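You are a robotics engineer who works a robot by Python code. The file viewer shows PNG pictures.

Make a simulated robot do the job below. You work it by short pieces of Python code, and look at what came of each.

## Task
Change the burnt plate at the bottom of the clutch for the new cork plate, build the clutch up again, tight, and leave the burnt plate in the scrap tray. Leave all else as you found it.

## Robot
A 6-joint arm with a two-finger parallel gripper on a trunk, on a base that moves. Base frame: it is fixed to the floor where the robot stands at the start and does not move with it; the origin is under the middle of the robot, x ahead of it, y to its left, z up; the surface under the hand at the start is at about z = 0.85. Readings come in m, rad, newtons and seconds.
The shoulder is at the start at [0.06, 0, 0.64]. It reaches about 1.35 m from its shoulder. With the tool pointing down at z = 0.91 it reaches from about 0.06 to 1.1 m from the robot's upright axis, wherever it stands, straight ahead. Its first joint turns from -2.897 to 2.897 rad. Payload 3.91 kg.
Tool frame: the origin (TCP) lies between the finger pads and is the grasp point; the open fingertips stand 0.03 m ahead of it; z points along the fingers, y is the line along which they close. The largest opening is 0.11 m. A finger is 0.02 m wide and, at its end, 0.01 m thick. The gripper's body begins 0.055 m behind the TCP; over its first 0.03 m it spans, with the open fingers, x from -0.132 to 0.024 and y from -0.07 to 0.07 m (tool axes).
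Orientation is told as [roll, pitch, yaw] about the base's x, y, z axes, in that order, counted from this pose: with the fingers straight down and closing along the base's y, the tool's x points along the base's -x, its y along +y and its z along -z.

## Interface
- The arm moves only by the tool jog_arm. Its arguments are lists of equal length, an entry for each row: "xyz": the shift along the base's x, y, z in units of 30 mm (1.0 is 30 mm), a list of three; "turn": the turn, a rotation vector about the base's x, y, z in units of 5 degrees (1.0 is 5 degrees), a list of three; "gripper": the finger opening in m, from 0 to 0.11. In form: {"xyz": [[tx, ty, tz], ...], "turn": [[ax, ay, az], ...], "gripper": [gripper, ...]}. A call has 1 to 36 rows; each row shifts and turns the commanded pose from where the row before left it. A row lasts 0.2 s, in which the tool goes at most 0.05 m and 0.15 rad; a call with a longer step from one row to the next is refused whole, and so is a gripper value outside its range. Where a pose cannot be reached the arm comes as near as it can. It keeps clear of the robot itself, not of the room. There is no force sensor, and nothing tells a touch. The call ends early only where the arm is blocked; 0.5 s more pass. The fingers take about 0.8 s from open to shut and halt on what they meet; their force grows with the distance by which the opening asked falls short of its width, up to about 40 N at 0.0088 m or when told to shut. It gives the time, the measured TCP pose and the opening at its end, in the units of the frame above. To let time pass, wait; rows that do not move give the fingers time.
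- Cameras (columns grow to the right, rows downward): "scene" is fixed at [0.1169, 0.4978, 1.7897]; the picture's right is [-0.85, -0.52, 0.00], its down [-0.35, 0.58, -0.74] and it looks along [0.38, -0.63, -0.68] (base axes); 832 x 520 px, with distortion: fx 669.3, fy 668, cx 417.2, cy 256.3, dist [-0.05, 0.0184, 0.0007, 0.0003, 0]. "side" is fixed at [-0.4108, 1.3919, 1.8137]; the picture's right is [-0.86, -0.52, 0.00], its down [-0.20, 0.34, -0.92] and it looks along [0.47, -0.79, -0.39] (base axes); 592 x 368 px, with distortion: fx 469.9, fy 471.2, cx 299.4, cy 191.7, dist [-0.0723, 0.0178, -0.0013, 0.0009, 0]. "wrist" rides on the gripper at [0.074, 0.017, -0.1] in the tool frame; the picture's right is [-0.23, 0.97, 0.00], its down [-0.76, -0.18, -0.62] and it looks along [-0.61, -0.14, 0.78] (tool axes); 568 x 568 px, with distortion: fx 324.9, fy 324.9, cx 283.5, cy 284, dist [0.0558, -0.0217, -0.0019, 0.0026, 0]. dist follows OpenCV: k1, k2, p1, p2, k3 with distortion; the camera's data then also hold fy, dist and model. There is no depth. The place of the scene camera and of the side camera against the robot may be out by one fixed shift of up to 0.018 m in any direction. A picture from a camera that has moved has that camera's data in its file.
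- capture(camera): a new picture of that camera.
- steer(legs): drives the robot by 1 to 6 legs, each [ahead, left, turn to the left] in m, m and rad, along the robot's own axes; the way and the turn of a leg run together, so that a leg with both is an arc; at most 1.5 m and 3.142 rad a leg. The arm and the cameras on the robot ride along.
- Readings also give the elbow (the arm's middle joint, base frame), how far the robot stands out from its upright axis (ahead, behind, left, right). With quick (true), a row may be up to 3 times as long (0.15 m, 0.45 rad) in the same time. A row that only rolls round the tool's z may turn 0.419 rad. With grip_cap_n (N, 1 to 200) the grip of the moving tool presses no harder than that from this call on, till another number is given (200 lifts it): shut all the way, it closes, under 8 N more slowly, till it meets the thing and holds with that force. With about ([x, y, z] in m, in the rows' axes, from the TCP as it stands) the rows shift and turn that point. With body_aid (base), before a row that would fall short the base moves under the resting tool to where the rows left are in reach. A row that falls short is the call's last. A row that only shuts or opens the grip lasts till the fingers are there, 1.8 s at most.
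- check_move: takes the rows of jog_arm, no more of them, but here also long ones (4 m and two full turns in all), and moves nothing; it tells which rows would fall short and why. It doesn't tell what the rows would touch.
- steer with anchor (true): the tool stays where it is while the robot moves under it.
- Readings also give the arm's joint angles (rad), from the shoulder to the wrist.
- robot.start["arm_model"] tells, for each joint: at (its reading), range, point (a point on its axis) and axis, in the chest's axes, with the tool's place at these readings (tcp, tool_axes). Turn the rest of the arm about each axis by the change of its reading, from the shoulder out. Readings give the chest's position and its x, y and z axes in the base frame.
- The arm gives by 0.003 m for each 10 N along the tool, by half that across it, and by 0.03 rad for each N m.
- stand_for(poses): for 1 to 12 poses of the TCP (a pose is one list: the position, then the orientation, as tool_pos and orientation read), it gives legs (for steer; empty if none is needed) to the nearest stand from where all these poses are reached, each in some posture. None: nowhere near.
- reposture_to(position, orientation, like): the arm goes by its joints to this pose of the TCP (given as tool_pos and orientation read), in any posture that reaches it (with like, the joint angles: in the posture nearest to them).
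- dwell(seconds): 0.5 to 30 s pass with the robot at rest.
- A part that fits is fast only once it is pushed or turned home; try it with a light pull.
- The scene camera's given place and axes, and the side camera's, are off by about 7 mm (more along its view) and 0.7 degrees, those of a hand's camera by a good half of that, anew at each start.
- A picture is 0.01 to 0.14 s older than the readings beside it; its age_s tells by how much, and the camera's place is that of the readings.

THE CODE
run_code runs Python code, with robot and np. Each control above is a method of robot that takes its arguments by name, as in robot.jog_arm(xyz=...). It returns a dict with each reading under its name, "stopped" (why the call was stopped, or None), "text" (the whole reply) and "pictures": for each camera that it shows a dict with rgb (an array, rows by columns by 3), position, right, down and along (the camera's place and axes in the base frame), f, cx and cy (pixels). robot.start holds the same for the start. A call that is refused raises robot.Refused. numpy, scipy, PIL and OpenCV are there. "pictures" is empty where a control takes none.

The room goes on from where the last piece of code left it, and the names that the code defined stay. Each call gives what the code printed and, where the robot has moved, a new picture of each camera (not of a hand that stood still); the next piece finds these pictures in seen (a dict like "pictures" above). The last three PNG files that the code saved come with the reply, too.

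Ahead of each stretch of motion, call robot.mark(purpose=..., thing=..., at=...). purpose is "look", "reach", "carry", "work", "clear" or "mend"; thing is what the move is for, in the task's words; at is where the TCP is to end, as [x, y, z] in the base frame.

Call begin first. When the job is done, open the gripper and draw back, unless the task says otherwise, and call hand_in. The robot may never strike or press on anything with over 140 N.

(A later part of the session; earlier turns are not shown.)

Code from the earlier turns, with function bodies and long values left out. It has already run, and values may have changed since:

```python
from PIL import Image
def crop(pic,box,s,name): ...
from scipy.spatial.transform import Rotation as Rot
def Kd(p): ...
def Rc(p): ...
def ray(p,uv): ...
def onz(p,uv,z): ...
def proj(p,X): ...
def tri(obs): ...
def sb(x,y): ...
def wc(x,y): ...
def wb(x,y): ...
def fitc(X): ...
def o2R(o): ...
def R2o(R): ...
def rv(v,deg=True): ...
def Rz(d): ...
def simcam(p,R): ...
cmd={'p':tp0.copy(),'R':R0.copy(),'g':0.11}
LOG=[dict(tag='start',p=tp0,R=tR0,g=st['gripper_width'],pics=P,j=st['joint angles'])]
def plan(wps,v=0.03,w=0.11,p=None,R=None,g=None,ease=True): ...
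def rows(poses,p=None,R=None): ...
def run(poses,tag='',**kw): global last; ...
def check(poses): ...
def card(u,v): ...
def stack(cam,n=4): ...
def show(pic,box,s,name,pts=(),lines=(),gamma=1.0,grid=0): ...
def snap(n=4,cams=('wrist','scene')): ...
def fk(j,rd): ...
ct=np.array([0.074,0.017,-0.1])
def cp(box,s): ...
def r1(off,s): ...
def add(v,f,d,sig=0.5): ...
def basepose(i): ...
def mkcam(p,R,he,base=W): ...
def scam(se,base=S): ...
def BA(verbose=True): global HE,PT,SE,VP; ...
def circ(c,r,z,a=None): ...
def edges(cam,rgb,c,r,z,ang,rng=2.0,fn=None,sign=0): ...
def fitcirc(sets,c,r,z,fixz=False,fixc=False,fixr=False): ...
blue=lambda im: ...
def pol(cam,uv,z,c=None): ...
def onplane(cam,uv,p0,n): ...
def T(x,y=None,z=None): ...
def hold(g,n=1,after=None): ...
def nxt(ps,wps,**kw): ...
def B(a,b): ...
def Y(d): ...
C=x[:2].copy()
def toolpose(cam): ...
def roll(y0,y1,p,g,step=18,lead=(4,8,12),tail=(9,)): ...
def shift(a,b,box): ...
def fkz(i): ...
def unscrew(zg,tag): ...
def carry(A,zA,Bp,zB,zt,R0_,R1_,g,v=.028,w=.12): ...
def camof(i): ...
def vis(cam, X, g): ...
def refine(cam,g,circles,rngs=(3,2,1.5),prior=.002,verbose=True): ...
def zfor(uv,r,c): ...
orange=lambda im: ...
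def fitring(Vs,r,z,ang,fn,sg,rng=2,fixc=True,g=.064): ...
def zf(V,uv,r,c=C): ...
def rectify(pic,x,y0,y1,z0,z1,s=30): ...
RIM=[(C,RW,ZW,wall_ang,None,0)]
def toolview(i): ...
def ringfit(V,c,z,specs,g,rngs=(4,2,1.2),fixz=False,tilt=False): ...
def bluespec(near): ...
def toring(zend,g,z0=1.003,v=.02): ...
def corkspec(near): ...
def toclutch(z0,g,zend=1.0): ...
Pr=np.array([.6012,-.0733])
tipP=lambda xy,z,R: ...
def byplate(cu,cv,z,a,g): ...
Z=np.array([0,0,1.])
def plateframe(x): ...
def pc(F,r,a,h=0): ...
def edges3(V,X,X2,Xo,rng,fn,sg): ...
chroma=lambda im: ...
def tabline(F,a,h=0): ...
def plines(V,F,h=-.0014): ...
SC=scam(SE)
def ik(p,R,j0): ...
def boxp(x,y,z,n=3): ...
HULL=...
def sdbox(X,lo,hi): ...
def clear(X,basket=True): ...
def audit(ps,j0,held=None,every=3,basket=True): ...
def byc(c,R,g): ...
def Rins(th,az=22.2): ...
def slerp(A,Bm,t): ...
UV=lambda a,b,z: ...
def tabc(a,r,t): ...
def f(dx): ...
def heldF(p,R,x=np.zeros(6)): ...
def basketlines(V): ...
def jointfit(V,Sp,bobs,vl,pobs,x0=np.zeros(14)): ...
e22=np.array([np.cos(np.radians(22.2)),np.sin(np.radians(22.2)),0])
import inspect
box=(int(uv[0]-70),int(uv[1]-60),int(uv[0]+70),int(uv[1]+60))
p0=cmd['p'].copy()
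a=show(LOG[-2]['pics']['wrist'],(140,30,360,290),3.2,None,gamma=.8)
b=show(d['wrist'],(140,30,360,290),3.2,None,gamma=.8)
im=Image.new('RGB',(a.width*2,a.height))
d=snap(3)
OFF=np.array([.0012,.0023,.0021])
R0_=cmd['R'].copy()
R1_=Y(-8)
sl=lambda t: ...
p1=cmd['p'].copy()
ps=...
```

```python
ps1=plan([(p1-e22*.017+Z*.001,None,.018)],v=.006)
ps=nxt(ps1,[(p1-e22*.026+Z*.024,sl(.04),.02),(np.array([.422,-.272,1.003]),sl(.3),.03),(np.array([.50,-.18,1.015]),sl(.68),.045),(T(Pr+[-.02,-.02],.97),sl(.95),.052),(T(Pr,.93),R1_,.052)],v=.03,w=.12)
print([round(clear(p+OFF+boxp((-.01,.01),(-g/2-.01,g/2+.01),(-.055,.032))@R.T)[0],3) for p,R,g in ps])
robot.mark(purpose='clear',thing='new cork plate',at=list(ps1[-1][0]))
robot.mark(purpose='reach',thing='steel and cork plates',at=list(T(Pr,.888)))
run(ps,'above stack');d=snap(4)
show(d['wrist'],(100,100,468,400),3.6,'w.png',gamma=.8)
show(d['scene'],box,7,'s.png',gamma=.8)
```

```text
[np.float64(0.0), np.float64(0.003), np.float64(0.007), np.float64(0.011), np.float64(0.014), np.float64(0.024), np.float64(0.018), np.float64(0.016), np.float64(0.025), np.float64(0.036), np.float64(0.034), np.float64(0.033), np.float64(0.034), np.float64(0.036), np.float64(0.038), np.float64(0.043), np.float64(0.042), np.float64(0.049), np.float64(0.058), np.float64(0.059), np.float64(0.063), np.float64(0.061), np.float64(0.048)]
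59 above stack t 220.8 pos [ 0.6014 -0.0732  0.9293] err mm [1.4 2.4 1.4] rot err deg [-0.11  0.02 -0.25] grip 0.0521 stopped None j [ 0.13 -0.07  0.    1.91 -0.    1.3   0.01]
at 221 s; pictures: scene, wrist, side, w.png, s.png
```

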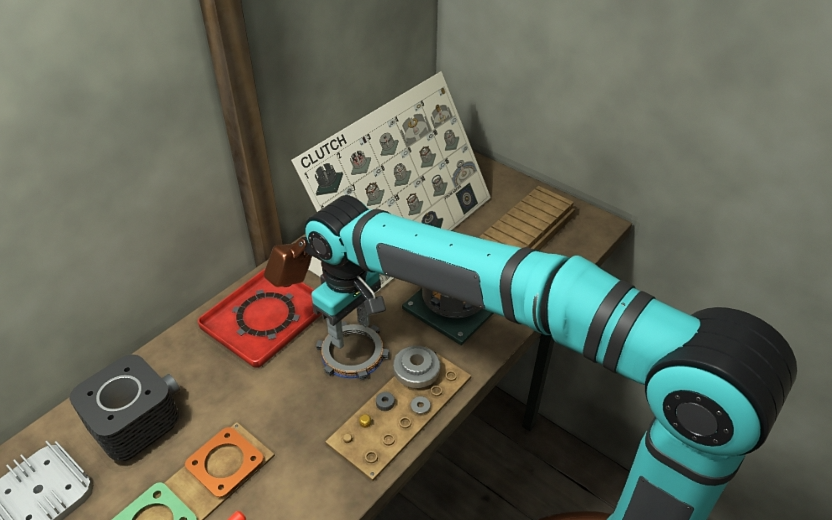

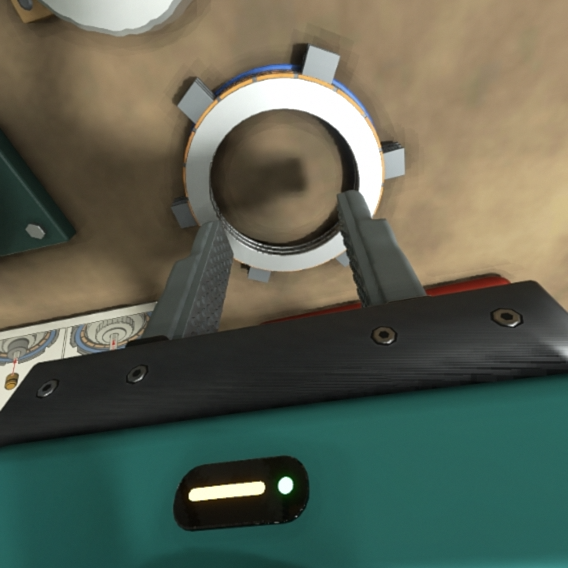

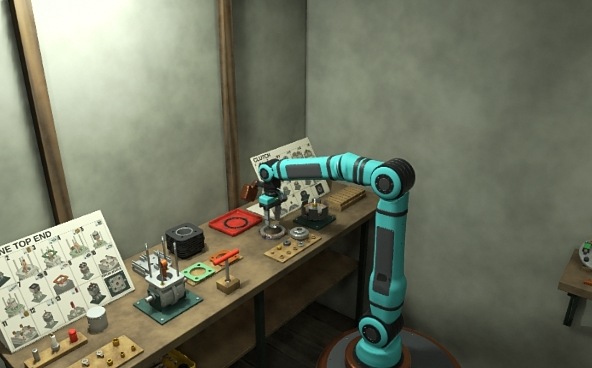

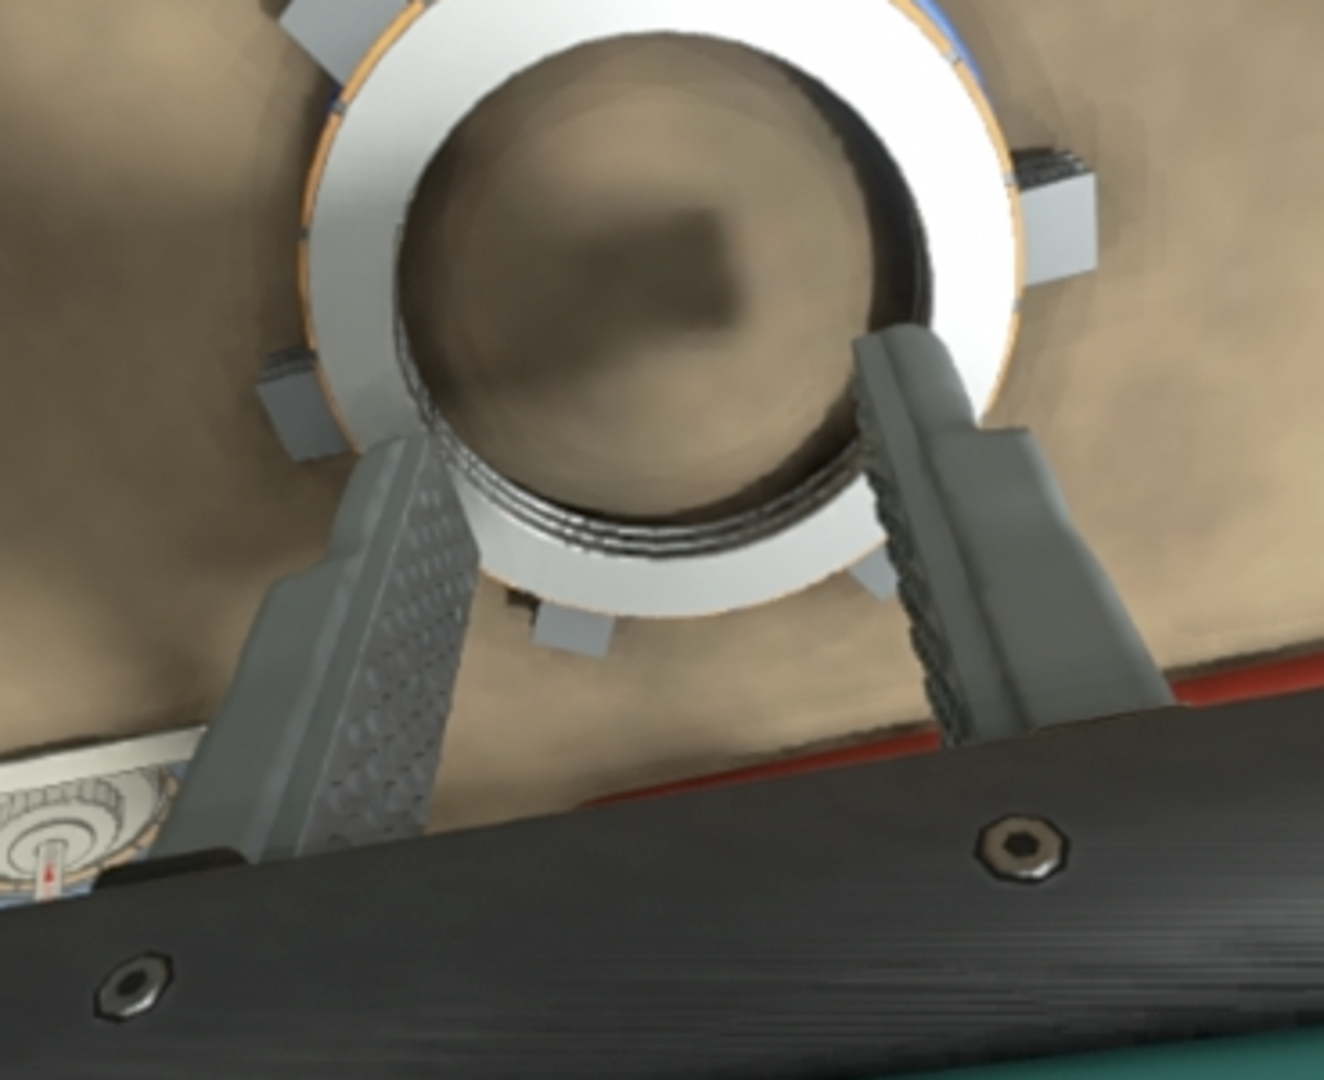

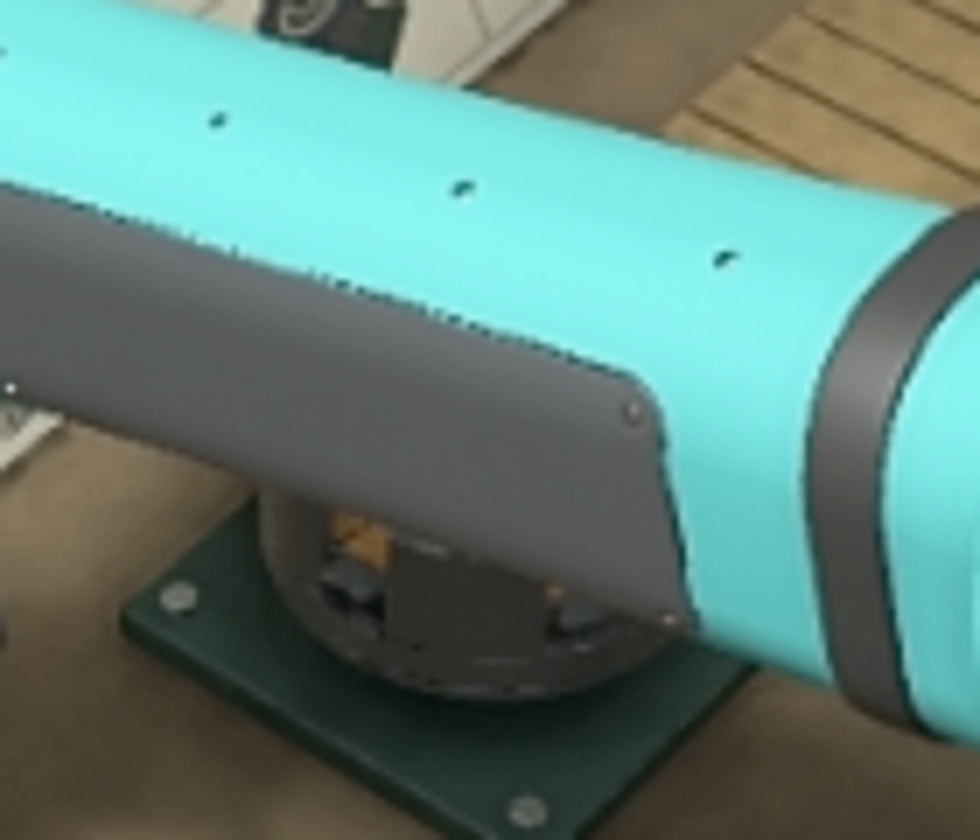

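```python
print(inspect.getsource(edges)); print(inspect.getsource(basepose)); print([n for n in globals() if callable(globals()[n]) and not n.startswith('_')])
V=camof(59)
lum=lambda a:a.mean(-1)
for i in (59,):
    V=camof(i);print(basepose(i)[0],LOG[i]['cp']+OFF)
L=[proj(V,circ(Pr,r,.8646)) for r in (.040,.052)]
show(V,(160,30,420,300),4.5,'w.png',lines=L,gamma=.9)
for i in range(35,45): print(i,LOG[i]['tag'],LOG[i]['cp'],LOG[i]['p'],fkz(i),LOG[i]['g'])
```

```text
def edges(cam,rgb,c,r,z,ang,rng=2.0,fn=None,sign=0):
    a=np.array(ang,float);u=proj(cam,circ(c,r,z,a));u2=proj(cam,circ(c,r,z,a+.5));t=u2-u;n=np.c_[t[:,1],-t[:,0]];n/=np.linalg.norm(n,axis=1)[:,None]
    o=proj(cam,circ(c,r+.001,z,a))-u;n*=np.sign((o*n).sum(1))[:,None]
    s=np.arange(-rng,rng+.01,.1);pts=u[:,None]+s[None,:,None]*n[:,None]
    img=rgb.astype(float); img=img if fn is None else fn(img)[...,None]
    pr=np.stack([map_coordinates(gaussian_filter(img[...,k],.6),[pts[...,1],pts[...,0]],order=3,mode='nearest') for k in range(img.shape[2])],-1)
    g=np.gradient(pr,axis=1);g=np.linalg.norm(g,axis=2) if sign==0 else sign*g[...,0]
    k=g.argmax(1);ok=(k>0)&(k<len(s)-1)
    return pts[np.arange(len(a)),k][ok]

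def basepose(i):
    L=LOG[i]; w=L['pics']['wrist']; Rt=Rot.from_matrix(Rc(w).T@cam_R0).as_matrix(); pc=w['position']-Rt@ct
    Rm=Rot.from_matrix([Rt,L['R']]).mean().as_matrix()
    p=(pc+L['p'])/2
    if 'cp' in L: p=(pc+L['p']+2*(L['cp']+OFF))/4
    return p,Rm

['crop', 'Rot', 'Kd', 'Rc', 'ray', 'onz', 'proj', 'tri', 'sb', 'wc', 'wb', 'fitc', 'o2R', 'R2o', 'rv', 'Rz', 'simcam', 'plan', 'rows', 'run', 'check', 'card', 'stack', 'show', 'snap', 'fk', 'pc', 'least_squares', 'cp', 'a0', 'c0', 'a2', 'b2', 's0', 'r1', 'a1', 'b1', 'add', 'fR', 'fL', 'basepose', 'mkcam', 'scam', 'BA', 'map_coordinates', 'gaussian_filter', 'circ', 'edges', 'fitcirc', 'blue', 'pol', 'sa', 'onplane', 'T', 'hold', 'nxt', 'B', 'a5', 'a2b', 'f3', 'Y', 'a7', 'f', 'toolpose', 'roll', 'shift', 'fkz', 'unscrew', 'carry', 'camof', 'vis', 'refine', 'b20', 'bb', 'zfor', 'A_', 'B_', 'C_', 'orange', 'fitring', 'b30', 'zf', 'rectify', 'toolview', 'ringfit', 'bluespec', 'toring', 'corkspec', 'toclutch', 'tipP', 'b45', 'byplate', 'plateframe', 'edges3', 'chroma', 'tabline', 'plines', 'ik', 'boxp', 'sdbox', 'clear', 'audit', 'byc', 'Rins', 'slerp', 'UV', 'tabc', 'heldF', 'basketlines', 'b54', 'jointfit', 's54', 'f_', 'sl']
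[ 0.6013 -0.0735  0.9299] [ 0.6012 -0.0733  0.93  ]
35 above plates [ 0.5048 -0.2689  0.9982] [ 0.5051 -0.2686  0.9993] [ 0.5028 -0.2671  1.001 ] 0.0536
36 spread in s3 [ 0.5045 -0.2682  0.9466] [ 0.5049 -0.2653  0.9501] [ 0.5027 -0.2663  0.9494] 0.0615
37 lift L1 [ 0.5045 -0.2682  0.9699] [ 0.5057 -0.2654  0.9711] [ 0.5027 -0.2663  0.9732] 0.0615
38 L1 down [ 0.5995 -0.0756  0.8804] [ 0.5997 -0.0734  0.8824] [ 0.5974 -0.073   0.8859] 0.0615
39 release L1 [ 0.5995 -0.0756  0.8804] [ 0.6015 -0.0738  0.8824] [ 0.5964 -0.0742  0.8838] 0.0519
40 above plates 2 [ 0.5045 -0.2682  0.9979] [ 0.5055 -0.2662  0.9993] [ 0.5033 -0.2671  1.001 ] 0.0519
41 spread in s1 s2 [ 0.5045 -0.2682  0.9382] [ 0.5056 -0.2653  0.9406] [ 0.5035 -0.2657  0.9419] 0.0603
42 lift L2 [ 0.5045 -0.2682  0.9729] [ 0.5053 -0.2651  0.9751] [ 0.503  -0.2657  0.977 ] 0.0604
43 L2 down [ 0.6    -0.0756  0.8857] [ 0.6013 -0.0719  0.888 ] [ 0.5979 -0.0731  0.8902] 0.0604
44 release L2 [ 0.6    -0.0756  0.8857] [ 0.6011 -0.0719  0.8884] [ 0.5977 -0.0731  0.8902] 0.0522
at 221 s; pictures: w.png
```

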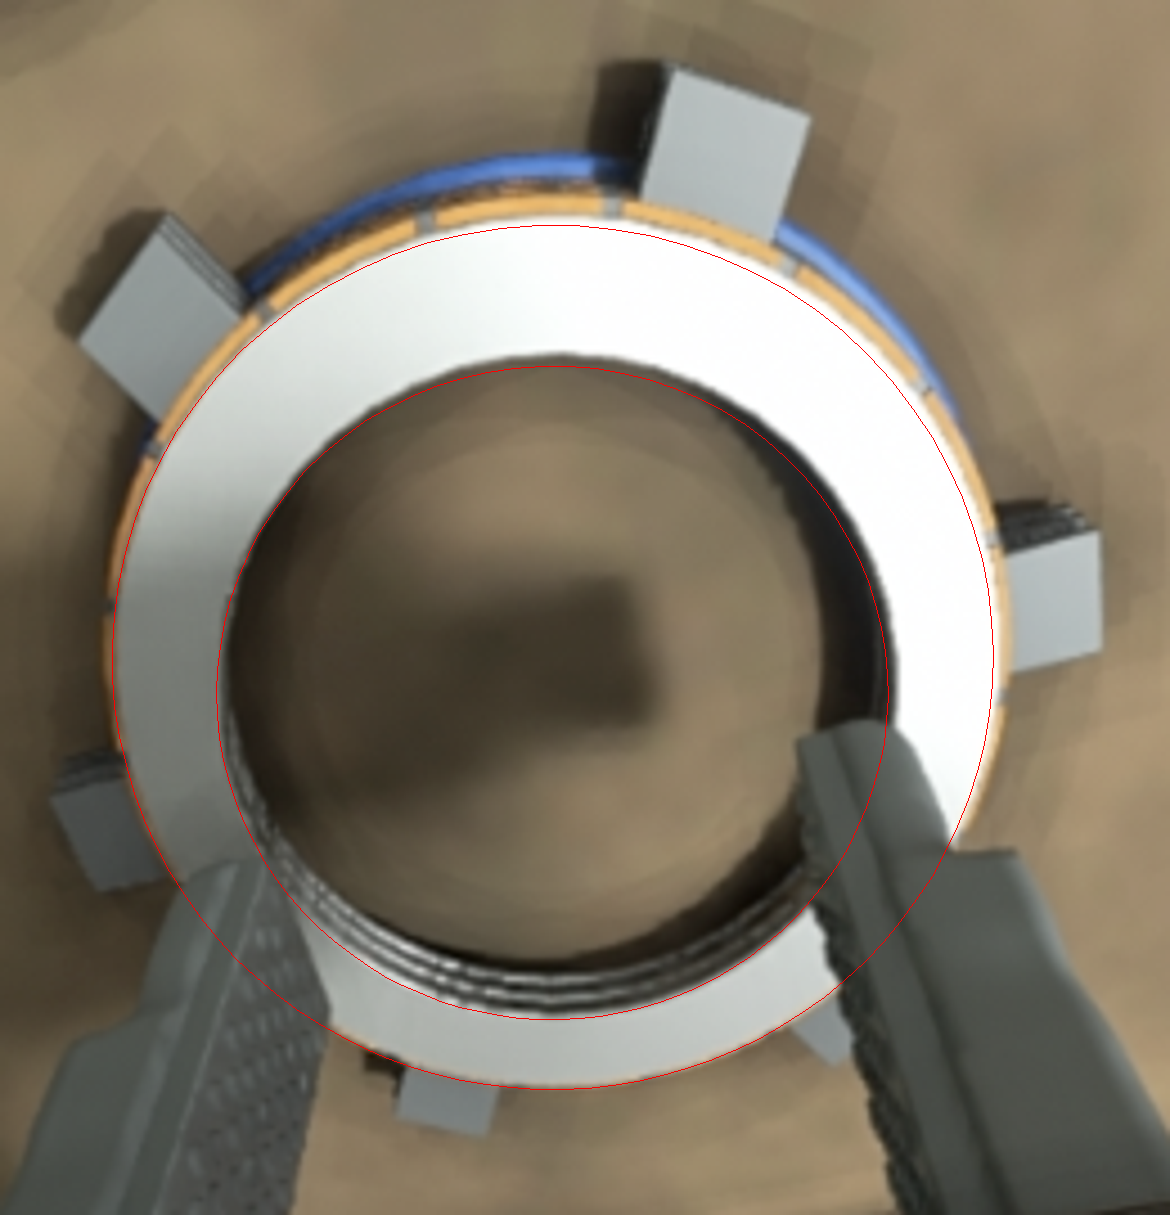

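```python
bl=lambda a:a[...,2]
def steelfit(V,c,z,g,fixz=False,rngs=(4,2,1.2)):
    return ringfit(V,c,z,[(.040,0,np.arange(0,360,3),bl,1),(.052,0,np.arange(0,360,3),bl,-1)],g,fixz=fixz,rngs=rngs)
print(steelfit(camof(59),Pr,.8646,.052))
print('fk',fkz(59)-LOG[59]['cp'])
for i,z in ((59,.0654),(43,.0235),(44,.0235),(42,.0235),(37,.0245),(38,.0245),(41,.0235)):
    if 'wrist' in LOG[i]['pics']:
        print(i,LOG[i]['tag'],steelfit(toolview(i),(0,0),z,LOG[i]['g']))
a=show(toolview(42),(110,30,460,400),2,None,gamma=.8);b=show(toolview(37),(110,30,460,400),2,None,gamma=.8)
im=Image.new('RGB',(a.width*2,a.height));im.paste(a,(0,0));im.paste(b,(a.width,0));im.save('w.png')
```

```text
(array([ 0.6007, -0.0723,  0.8648]), np.float64(0.157), 192)
fk [-0.0011  0.0014  0.0036]
59 above stack (array([0.0008, 0.0012, 0.0651]), np.float64(0.174), 190)
43 L2 down (array([-0.0004, -0.0001,  0.0237]), np.float64(0.194), 154)
44 release L2 (array([-0.0008,  0.    ,  0.0243]), np.float64(0.157), 144)
42 lift L2 (array([-0.0006, -0.0002,  0.0237]), np.float64(0.143), 133)
37 lift L1 (array([-0.0004, -0.0001,  0.0269]), np.float64(0.147), 117)
38 L1 down (array([-0.0006, -0.0001,  0.0268]), np.float64(0.065), 116)
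41 spread in s1 s2 (array([-0.0005, -0.0001,  0.0236]), np.float64(0.186), 133)
at 221 s; pictures: w.png
```

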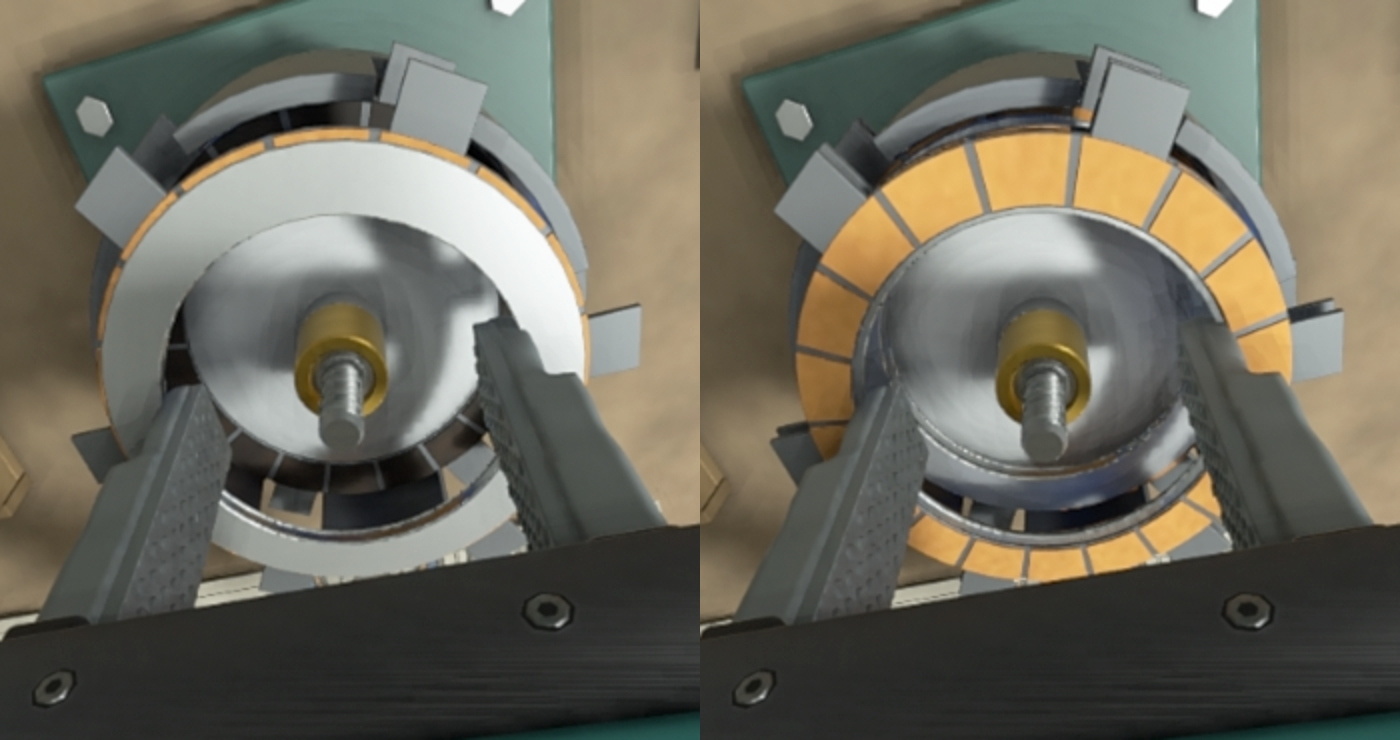

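```python
p=np.array([.5992,-.0748,.8858])
ps=plan([(p+Z*.012,Y(-8),.052)],v=.015)
ps=nxt(ps,[(p,None,.052)],v=.006)
run(ps,'in stack');d=snap(2,('wrist',))
print('fk',fkz(-1),steelfit(toolview(-1),(0,0),.0235,.052))
r_=steelfit(toolview(-1),(0,0),.0235,.052)[0]
if abs(r_[2]-.0233)<.0009 and np.hypot(r_[0]+.0005,r_[1])<.0015:
    run([(p,Y(-8),.08)]*2,'spread L2');d=snap(3)
    print('fk',fkz(-1),steelfit(toolview(-1),(0,0),.0235,.06))
show(d['wrist'],(110,30,460,400),3,'w.png',gamma=.8)
```

```text
60 in stack t 222.6 pos [ 0.6019 -0.0737  0.8879] err mm [2.7 1.1 2.1] rot err deg [-0.11  0.02 -0.25] grip 0.0521 stopped None j [ 0.13 -0.06  0.    1.97 -0.    1.23  0.01]
fk [ 0.5982 -0.0741  0.8896] (array([-0.0001,  0.0012,  0.0233]), np.float64(0.165), 149)
61 spread L2 t 227.9 pos [ 0.6014 -0.0736  0.8884] err mm [2.2 1.2 2.6] rot err deg [-0.11  0.02 -0.25] grip 0.0604 stopped None j [ 0.13 -0.06  0.    1.97 -0.    1.23  0.01]
fk [ 0.5978 -0.074   0.8896] (array([-0.0002, -0.0001,  0.0236]), np.float64(0.192), 151)
at 230 s; pictures: scene, wrist, side, w.png
```

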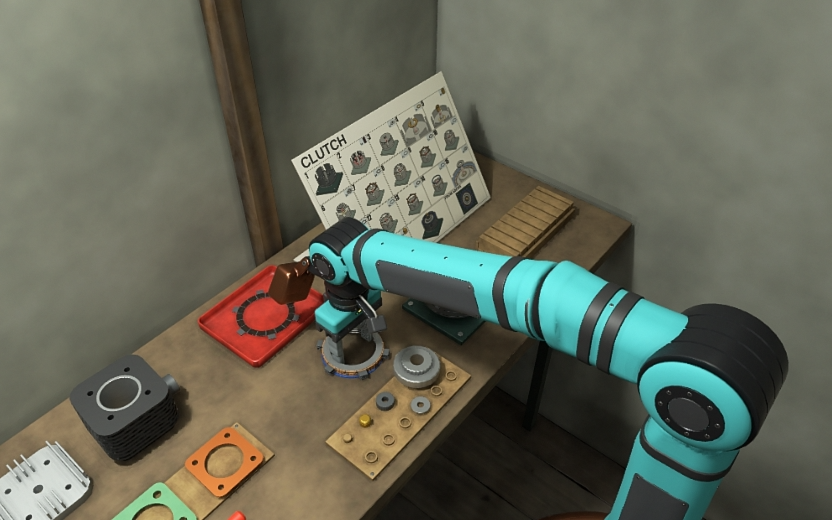

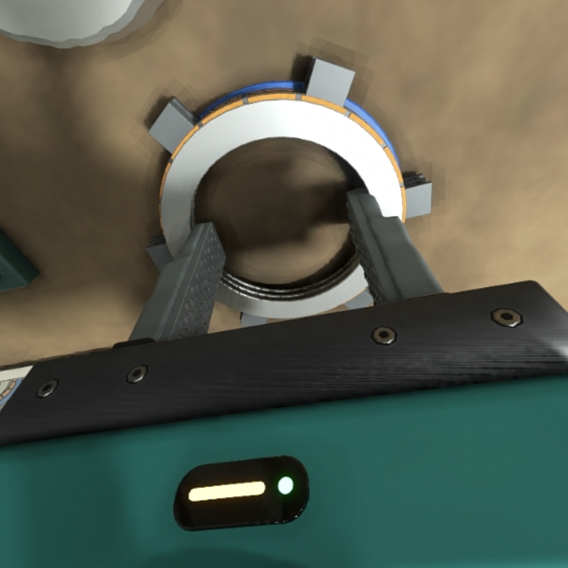

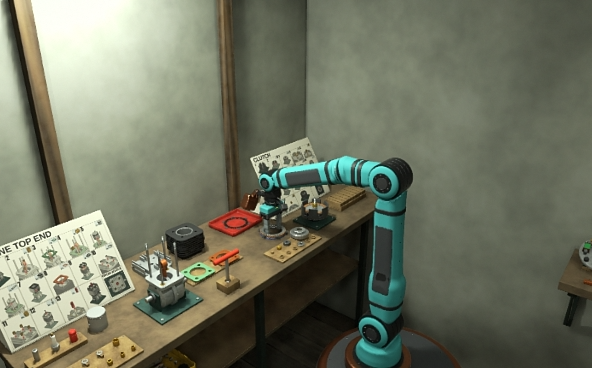

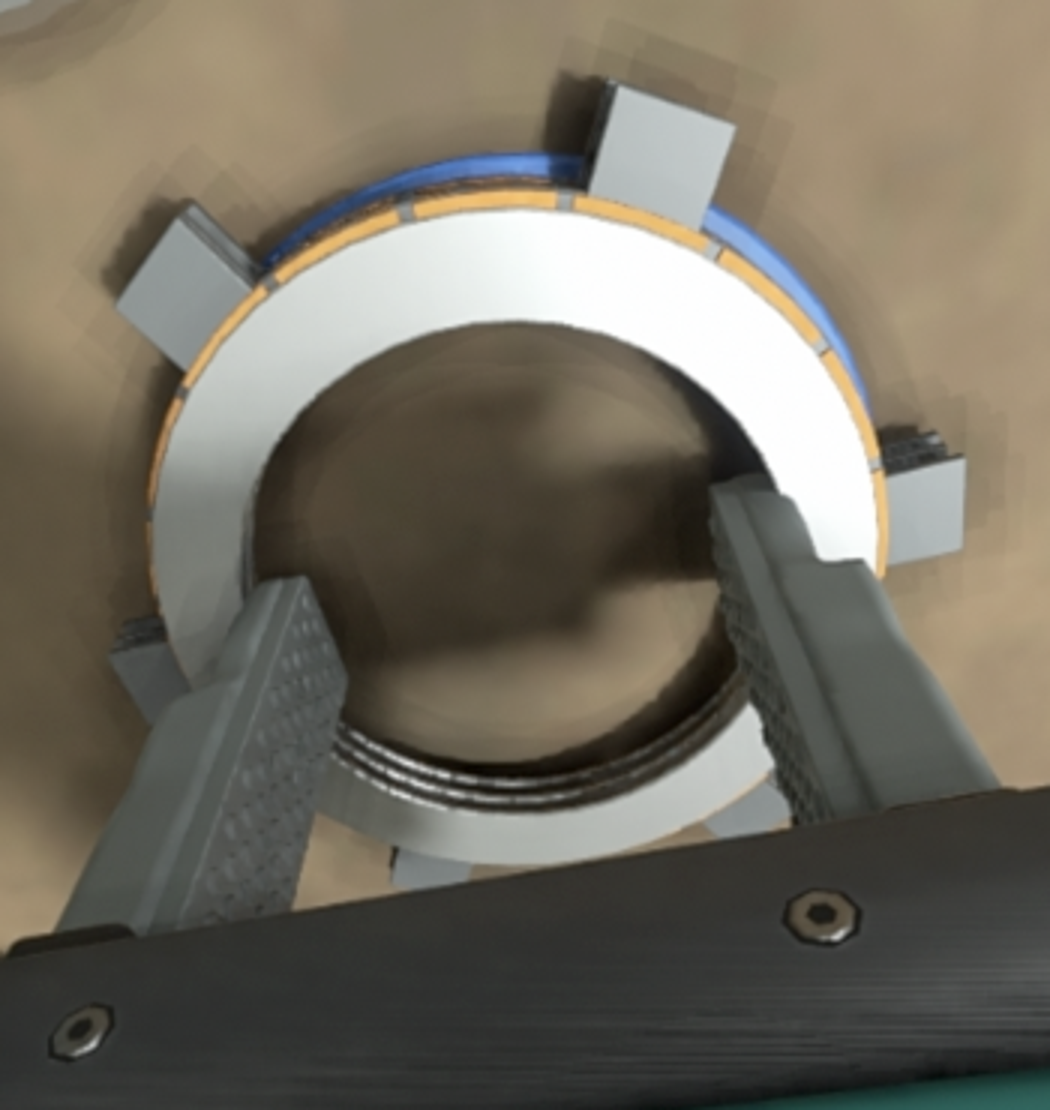

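```python
robot.mark(purpose='carry',thing='steel, cork and steel plates',at=list(T(C,.942)))
ps=plan([(p+Z*.004,None,.08)],v=.002)
ps=nxt(ps,[(p+Z*.028,None,.08)],v=.008)
run(ps,'lift L2 again');d=snap(3)
uv=proj(SC,np.r_[Pr,.87][None])[0];boxR=(int(uv[0]-55),int(uv[1]-45),int(uv[0]+55),int(uv[1]+45))
show(d['wrist'],(110,30,460,400),3,'w.png',gamma=.8)
show(d['scene'],boxR,9,'s.png',gamma=.8)
```

```text
62 lift L2 again t 232.4 pos [ 0.6012 -0.0743  0.9143] err mm [2.  0.5 0.5] rot err deg [-0.11  0.02 -0.25] grip 0.0604 stopped None j [ 0.13 -0.07  0.    1.93  0.    1.28  0.01]
at 235 s; pictures: scene, wrist, side, w.png, s.png
```

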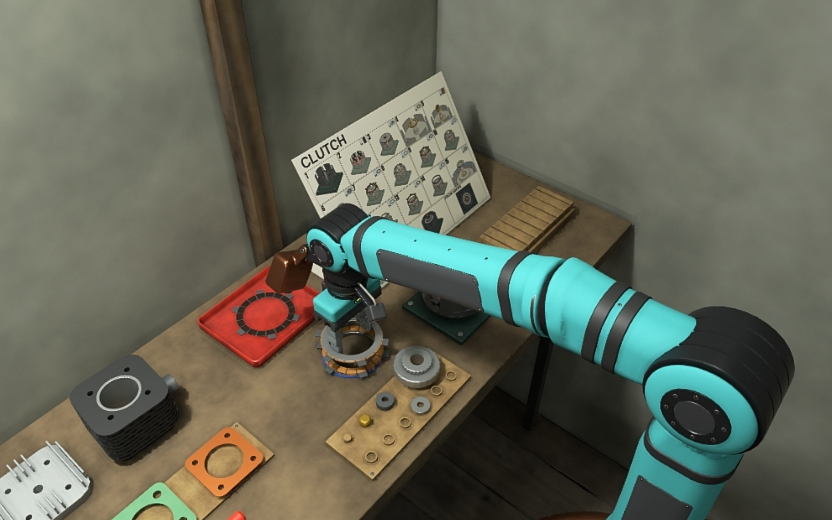

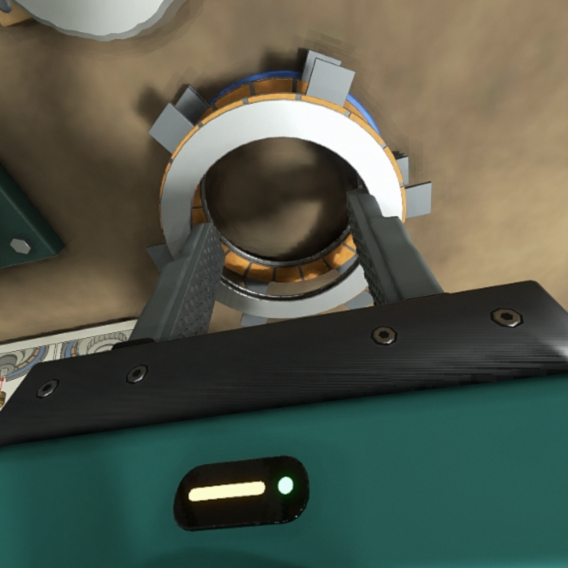

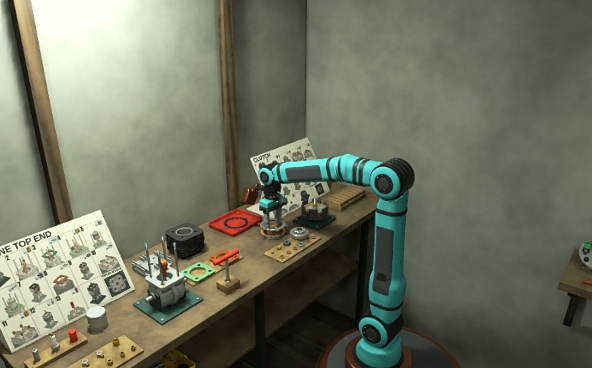

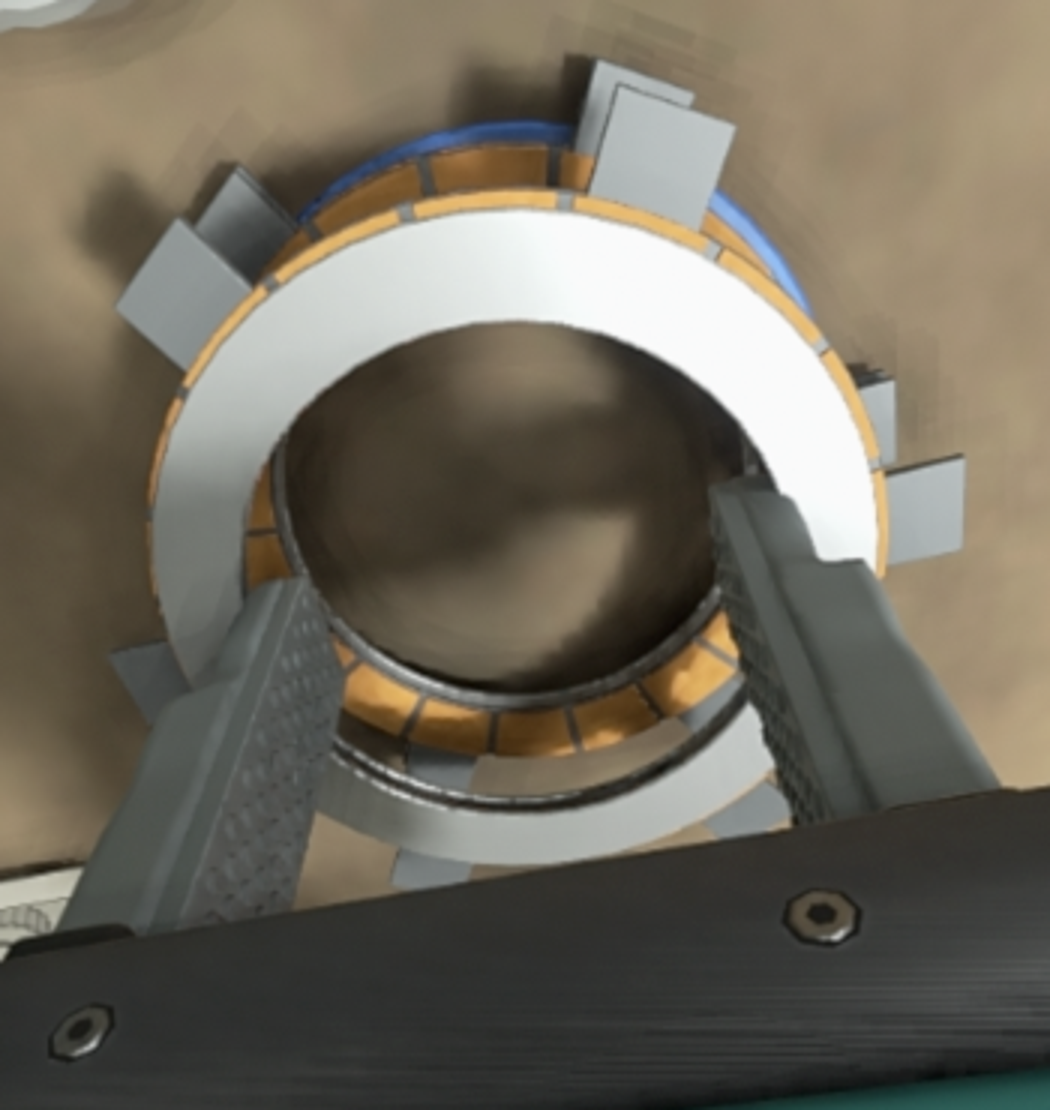

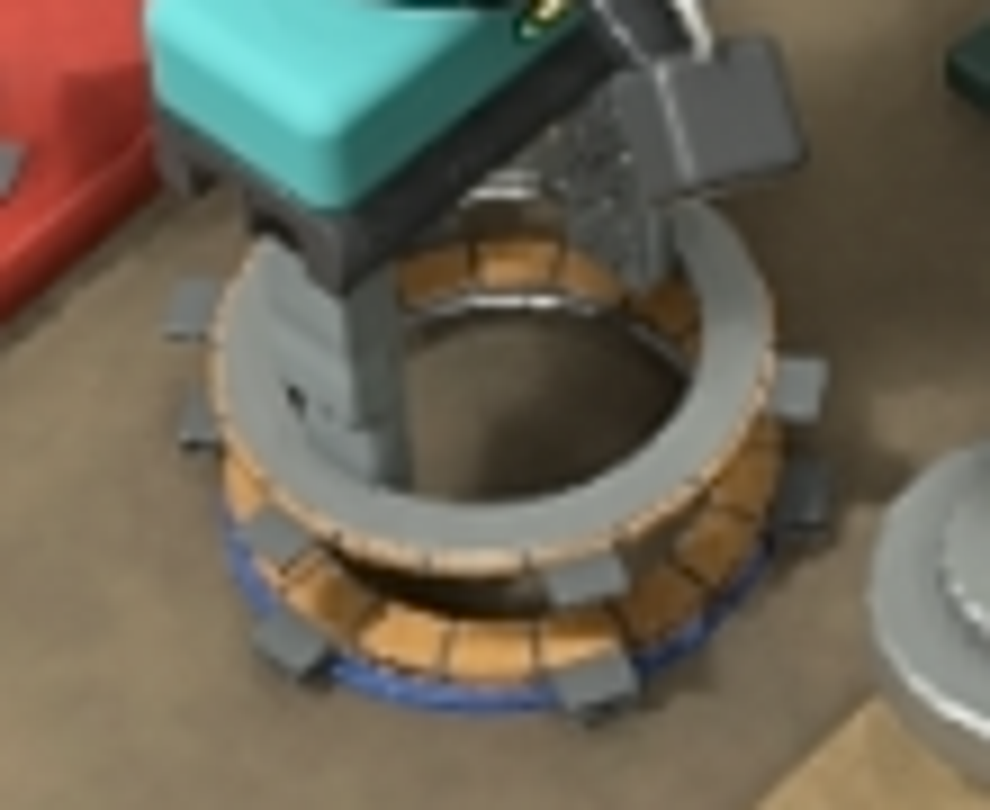

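```python
D=C-Pr
ps=plan([(T(Pr+D*.12,.966),None,.08),(T(Pr+D*.5,1.008),None,.08),(T(Pr+D*.92,1.008),None,.08),(T(C,.998),None,.08)],v=.026)
ps=nxt(ps,[(T(C,.971),None,.08)],v=.008)
run(ps,'L2 over basket');d=snap(3)
a=show(toolview(42),(110,30,460,400),2,None,gamma=.8);b=show(toolview(-1),(110,30,460,400),2,None,gamma=.8)
im=Image.new('RGB',(a.width*2,a.height));im.paste(a,(0,0));im.paste(b,(a.width,0));im.save('w.png')
print(fkz(-1),fkz(42),fkz(41))
show(d['scene'],box,7,'s.png',gamma=.8)
```

```text
63 L2 over basket t 241.5 pos [ 0.5067 -0.2663  0.9717] err mm [2.2 1.9 2.8] rot err deg [ 0.    0.   -0.25] grip 0.0604 stopped None j [ 0.54 -0.13  0.    1.88  0.    1.38 -0.39]
[ 0.5037 -0.2663  0.9721] [ 0.503  -0.2657  0.977 ] [ 0.5035 -0.2657  0.9419]
at 244 s; pictures: scene, wrist, side, w.png, s.png
```

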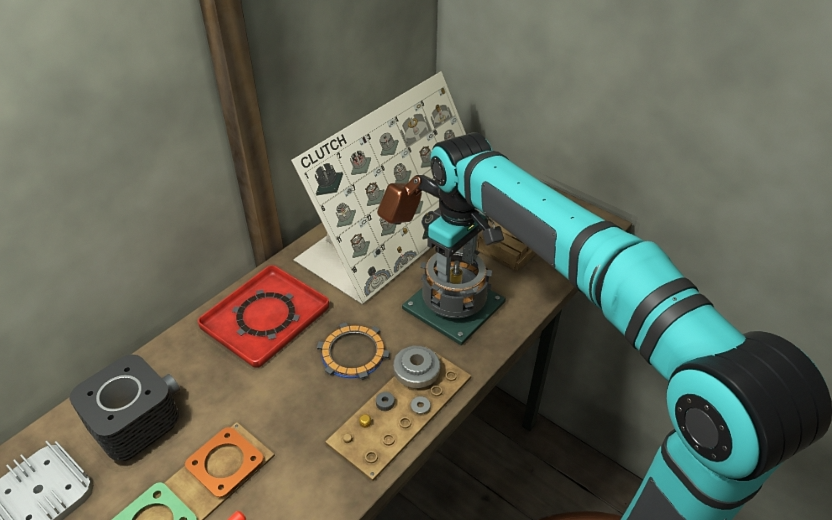

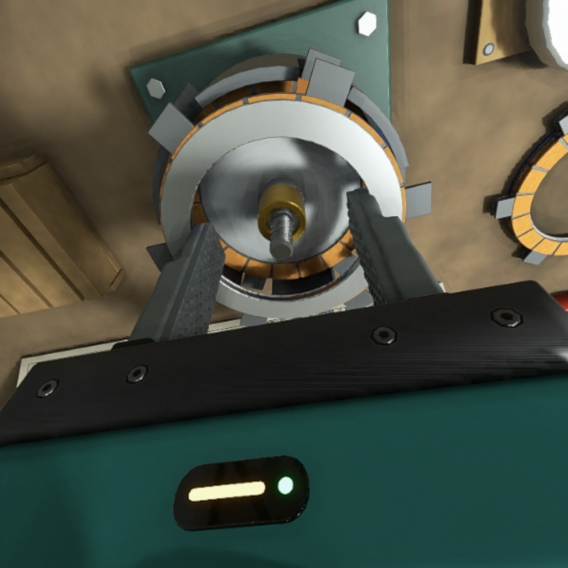

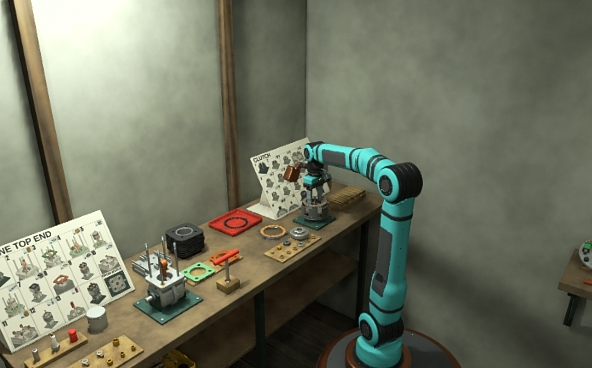

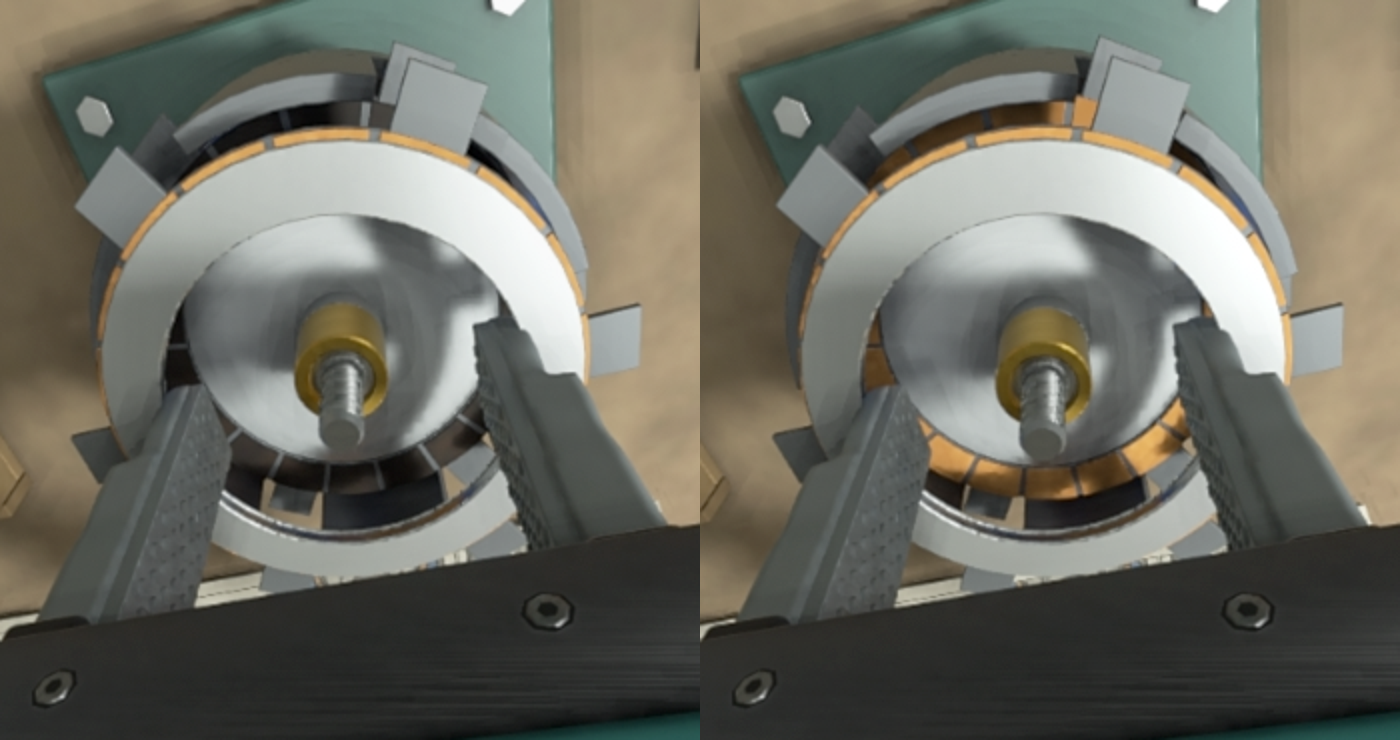

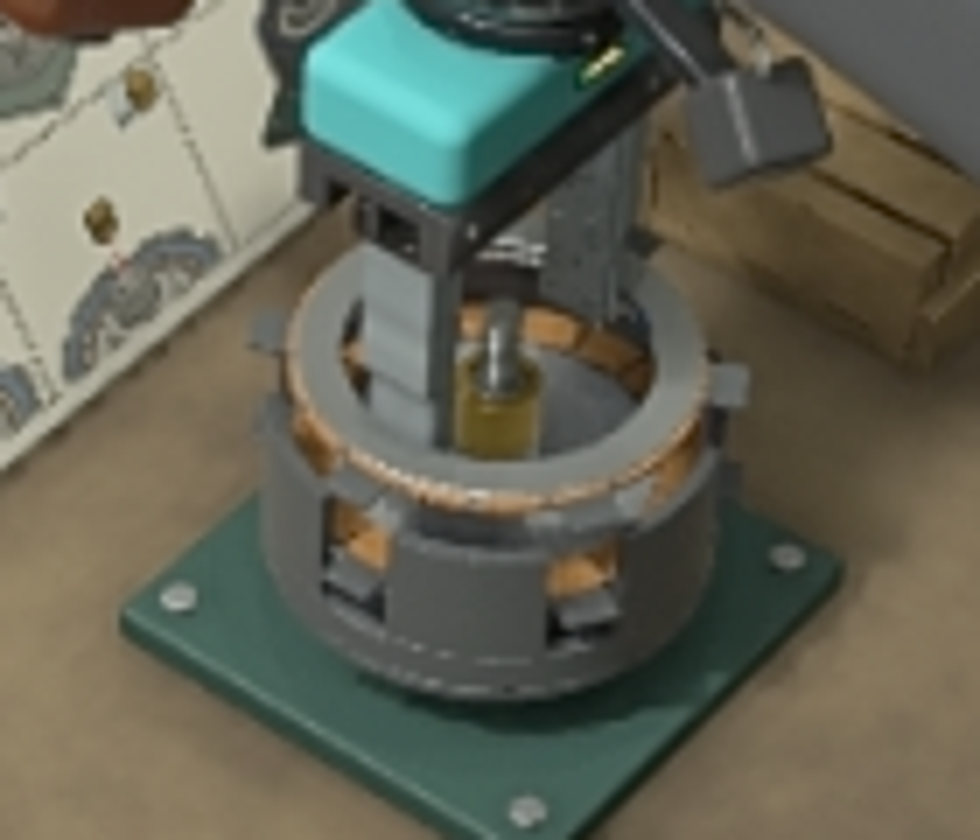

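```python
print(RIM if not isinstance(RIM,list) else [(r[1],r[2],len(r[3]),r[3][0],r[3][-1]) for r in RIM])
def ringvis(V,X,rin=.039,rout=.0545,zt=(.022,.03)):
    p,R=toolpose(V);o=ct+HE[:3];Xt=(X-p)@R;ok=np.ones(len(X),bool)
    for z in zt:
        q=o+(Xt-o)*((z-o[2])/(Xt[:,2]-o[2]))[:,None];r=np.hypot(q[:,0],q[:,1]);ok&=(r<rin)|(r>rout)
    return ok
for i in (42,63):
    V=camof(i)
    RR=[]
    for (cc,r,z,ang,fn,sg) in RIM:
        ang=np.array(ang);ang=ang[ringvis(V,circ(cc,r,z,ang))]
        if len(ang)>2: RR.append((cc,r,z,ang,fn,sg))
    V2=refine(V,.06,RR);print(i,toolpose(V2)[0],fkz(i),toolpose(V2)[0]-fkz(i))
a=np.arange(0,360,3.);a=a[ringvis(V2,circ(C,.0423,.9129,a))];a2=np.arange(0,360,3.);a2=a2[ringvis(V2,circ(C,.0534,.9129,a2))&((a2<60)|(a2>300))]
print('new',ringfit(V2,C,.9129,[(.0423,0,a,orange,1),(.0534,0,a2,orange,-1)],.06,fixz=True,rngs=(3,2)))
print('c2 in tool',ringfit(toolview(63),(0,0),.025,[(.0534,0,np.arange(0,360,3),orange,-1)],.06,fixz=True,rngs=(3,2)))
print('c2 in tool 42',ringfit(toolview(42),(0,0),.025,[(.0534,0,np.arange(0,360,3),orange,-1)],.06,fixz=True,rngs=(3,2)))
show(V2,(130,30,440,340),4,'w.png',gamma=.8,lines=basketlines(V2)+[proj(V2,circ(C,.0423,.9129))])
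```

```text
[(np.float64(0.0594213371803816), np.float64(0.9327518658807256), 84, np.float64(95.2), np.float64(187.7))]
refine shift mm [ 0.17  0.31 -0.28] n 37 med 0.04
42 [ 0.5057 -0.2652  0.9748] [ 0.503  -0.2657  0.977 ] [ 0.0027  0.0006 -0.0022]
refine shift mm [-0.07  0.47 -0.45] n 38 med 0.04
63 [ 0.506  -0.2657  0.9708] [ 0.5037 -0.2663  0.9721] [ 0.0023  0.0006 -0.0014]
new (array([ 0.5043, -0.2659,  0.9129]), np.float64(0.136), 72)
c2 in tool (array([-0.0002,  0.0001,  0.025 ]), np.float64(0.088), 64)
c2 in tool 42 (array([-0.0003, -0.0003,  0.025 ]), np.float64(0.067), 67)
at 244 s; pictures: w.png
```

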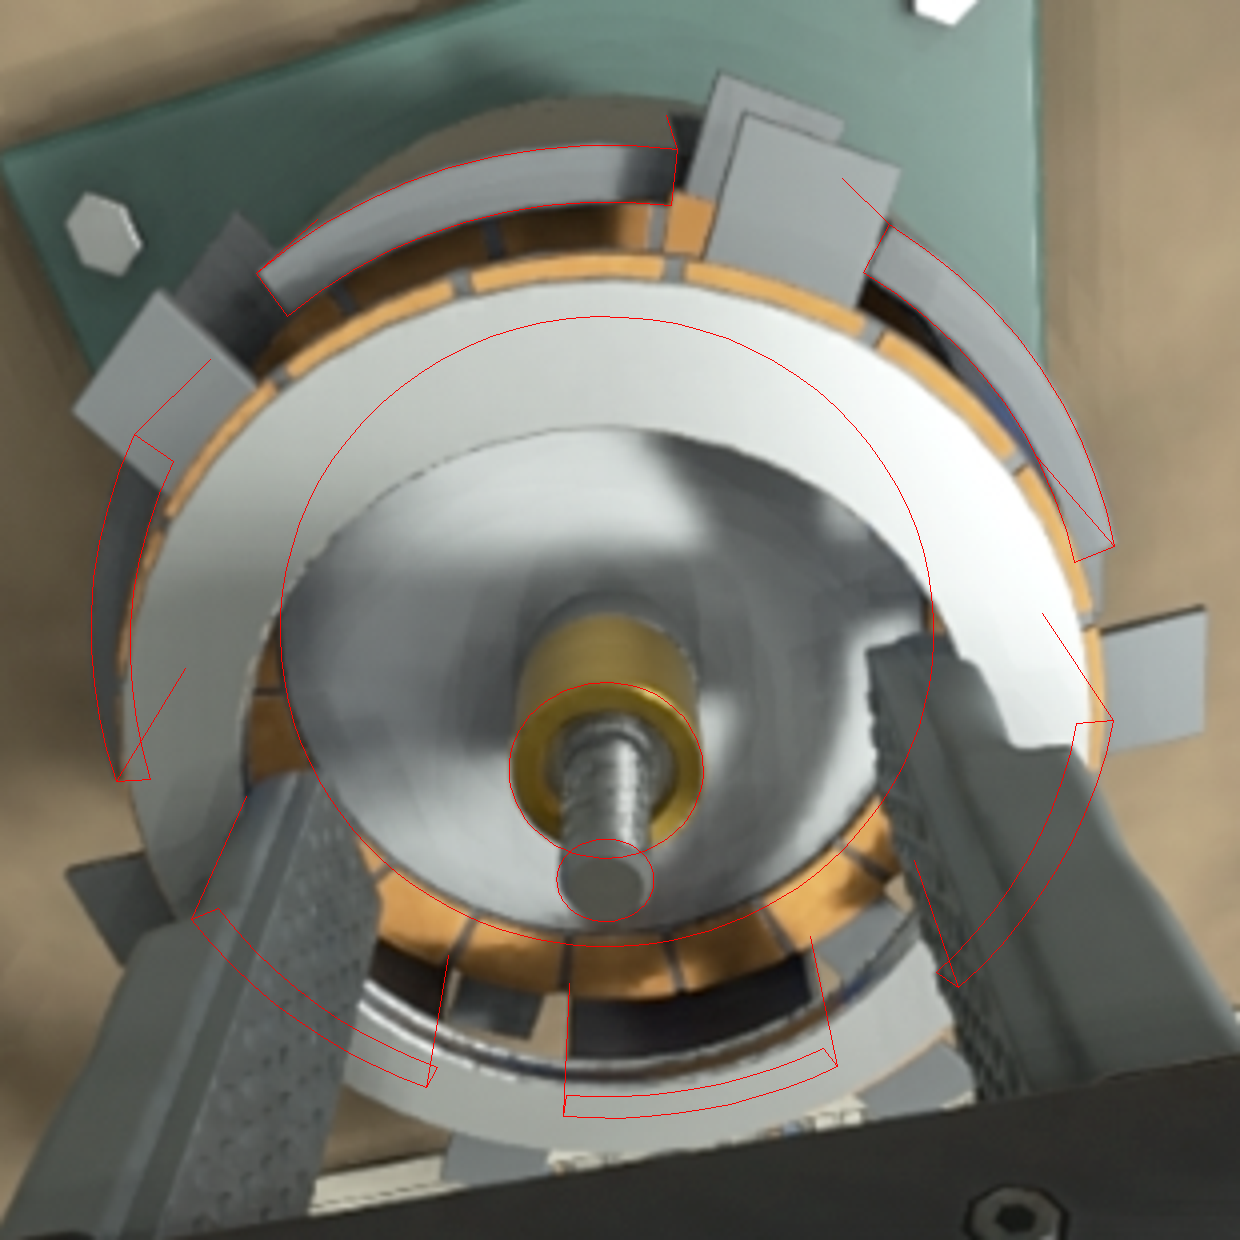

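```python
pC=T(C,.9418)+[-.0006,-.0002,0]
ps=plan([(pC+Z*.02,None,.08),(pC,None,.08)],v=.005)
run(ps,'L2 in');d=snap(3)
print(fkz(-1),fkz(-1)-cmd['p'],fkz(41))
a=show(toolview(41),(110,30,460,400),2,None,gamma=.8);b=show(toolview(-1),(110,30,460,400),2,None,gamma=.8)
im=Image.new('RGB',(a.width*2,a.height));im.paste(a,(0,0));im.paste(b,(a.width,0));im.save('w.png')
show(d['scene'],box,7,'s.png',gamma=.8)
```

```text
64 L2 in t 247.5 pos [ 0.5039 -0.2649  0.9408] err mm [-0.   3.5  1.1] rot err deg [ 0.02  0.11 -0.25] grip 0.0604 stopped None j [ 0.54 -0.12  0.    1.93  0.    1.33 -0.39]
[ 0.5026 -0.2662  0.9429] [-0.0014  0.0022  0.0032] [ 0.5035 -0.2657  0.9419]
at 250 s; pictures: scene, wrist, side, w.png, s.png
```

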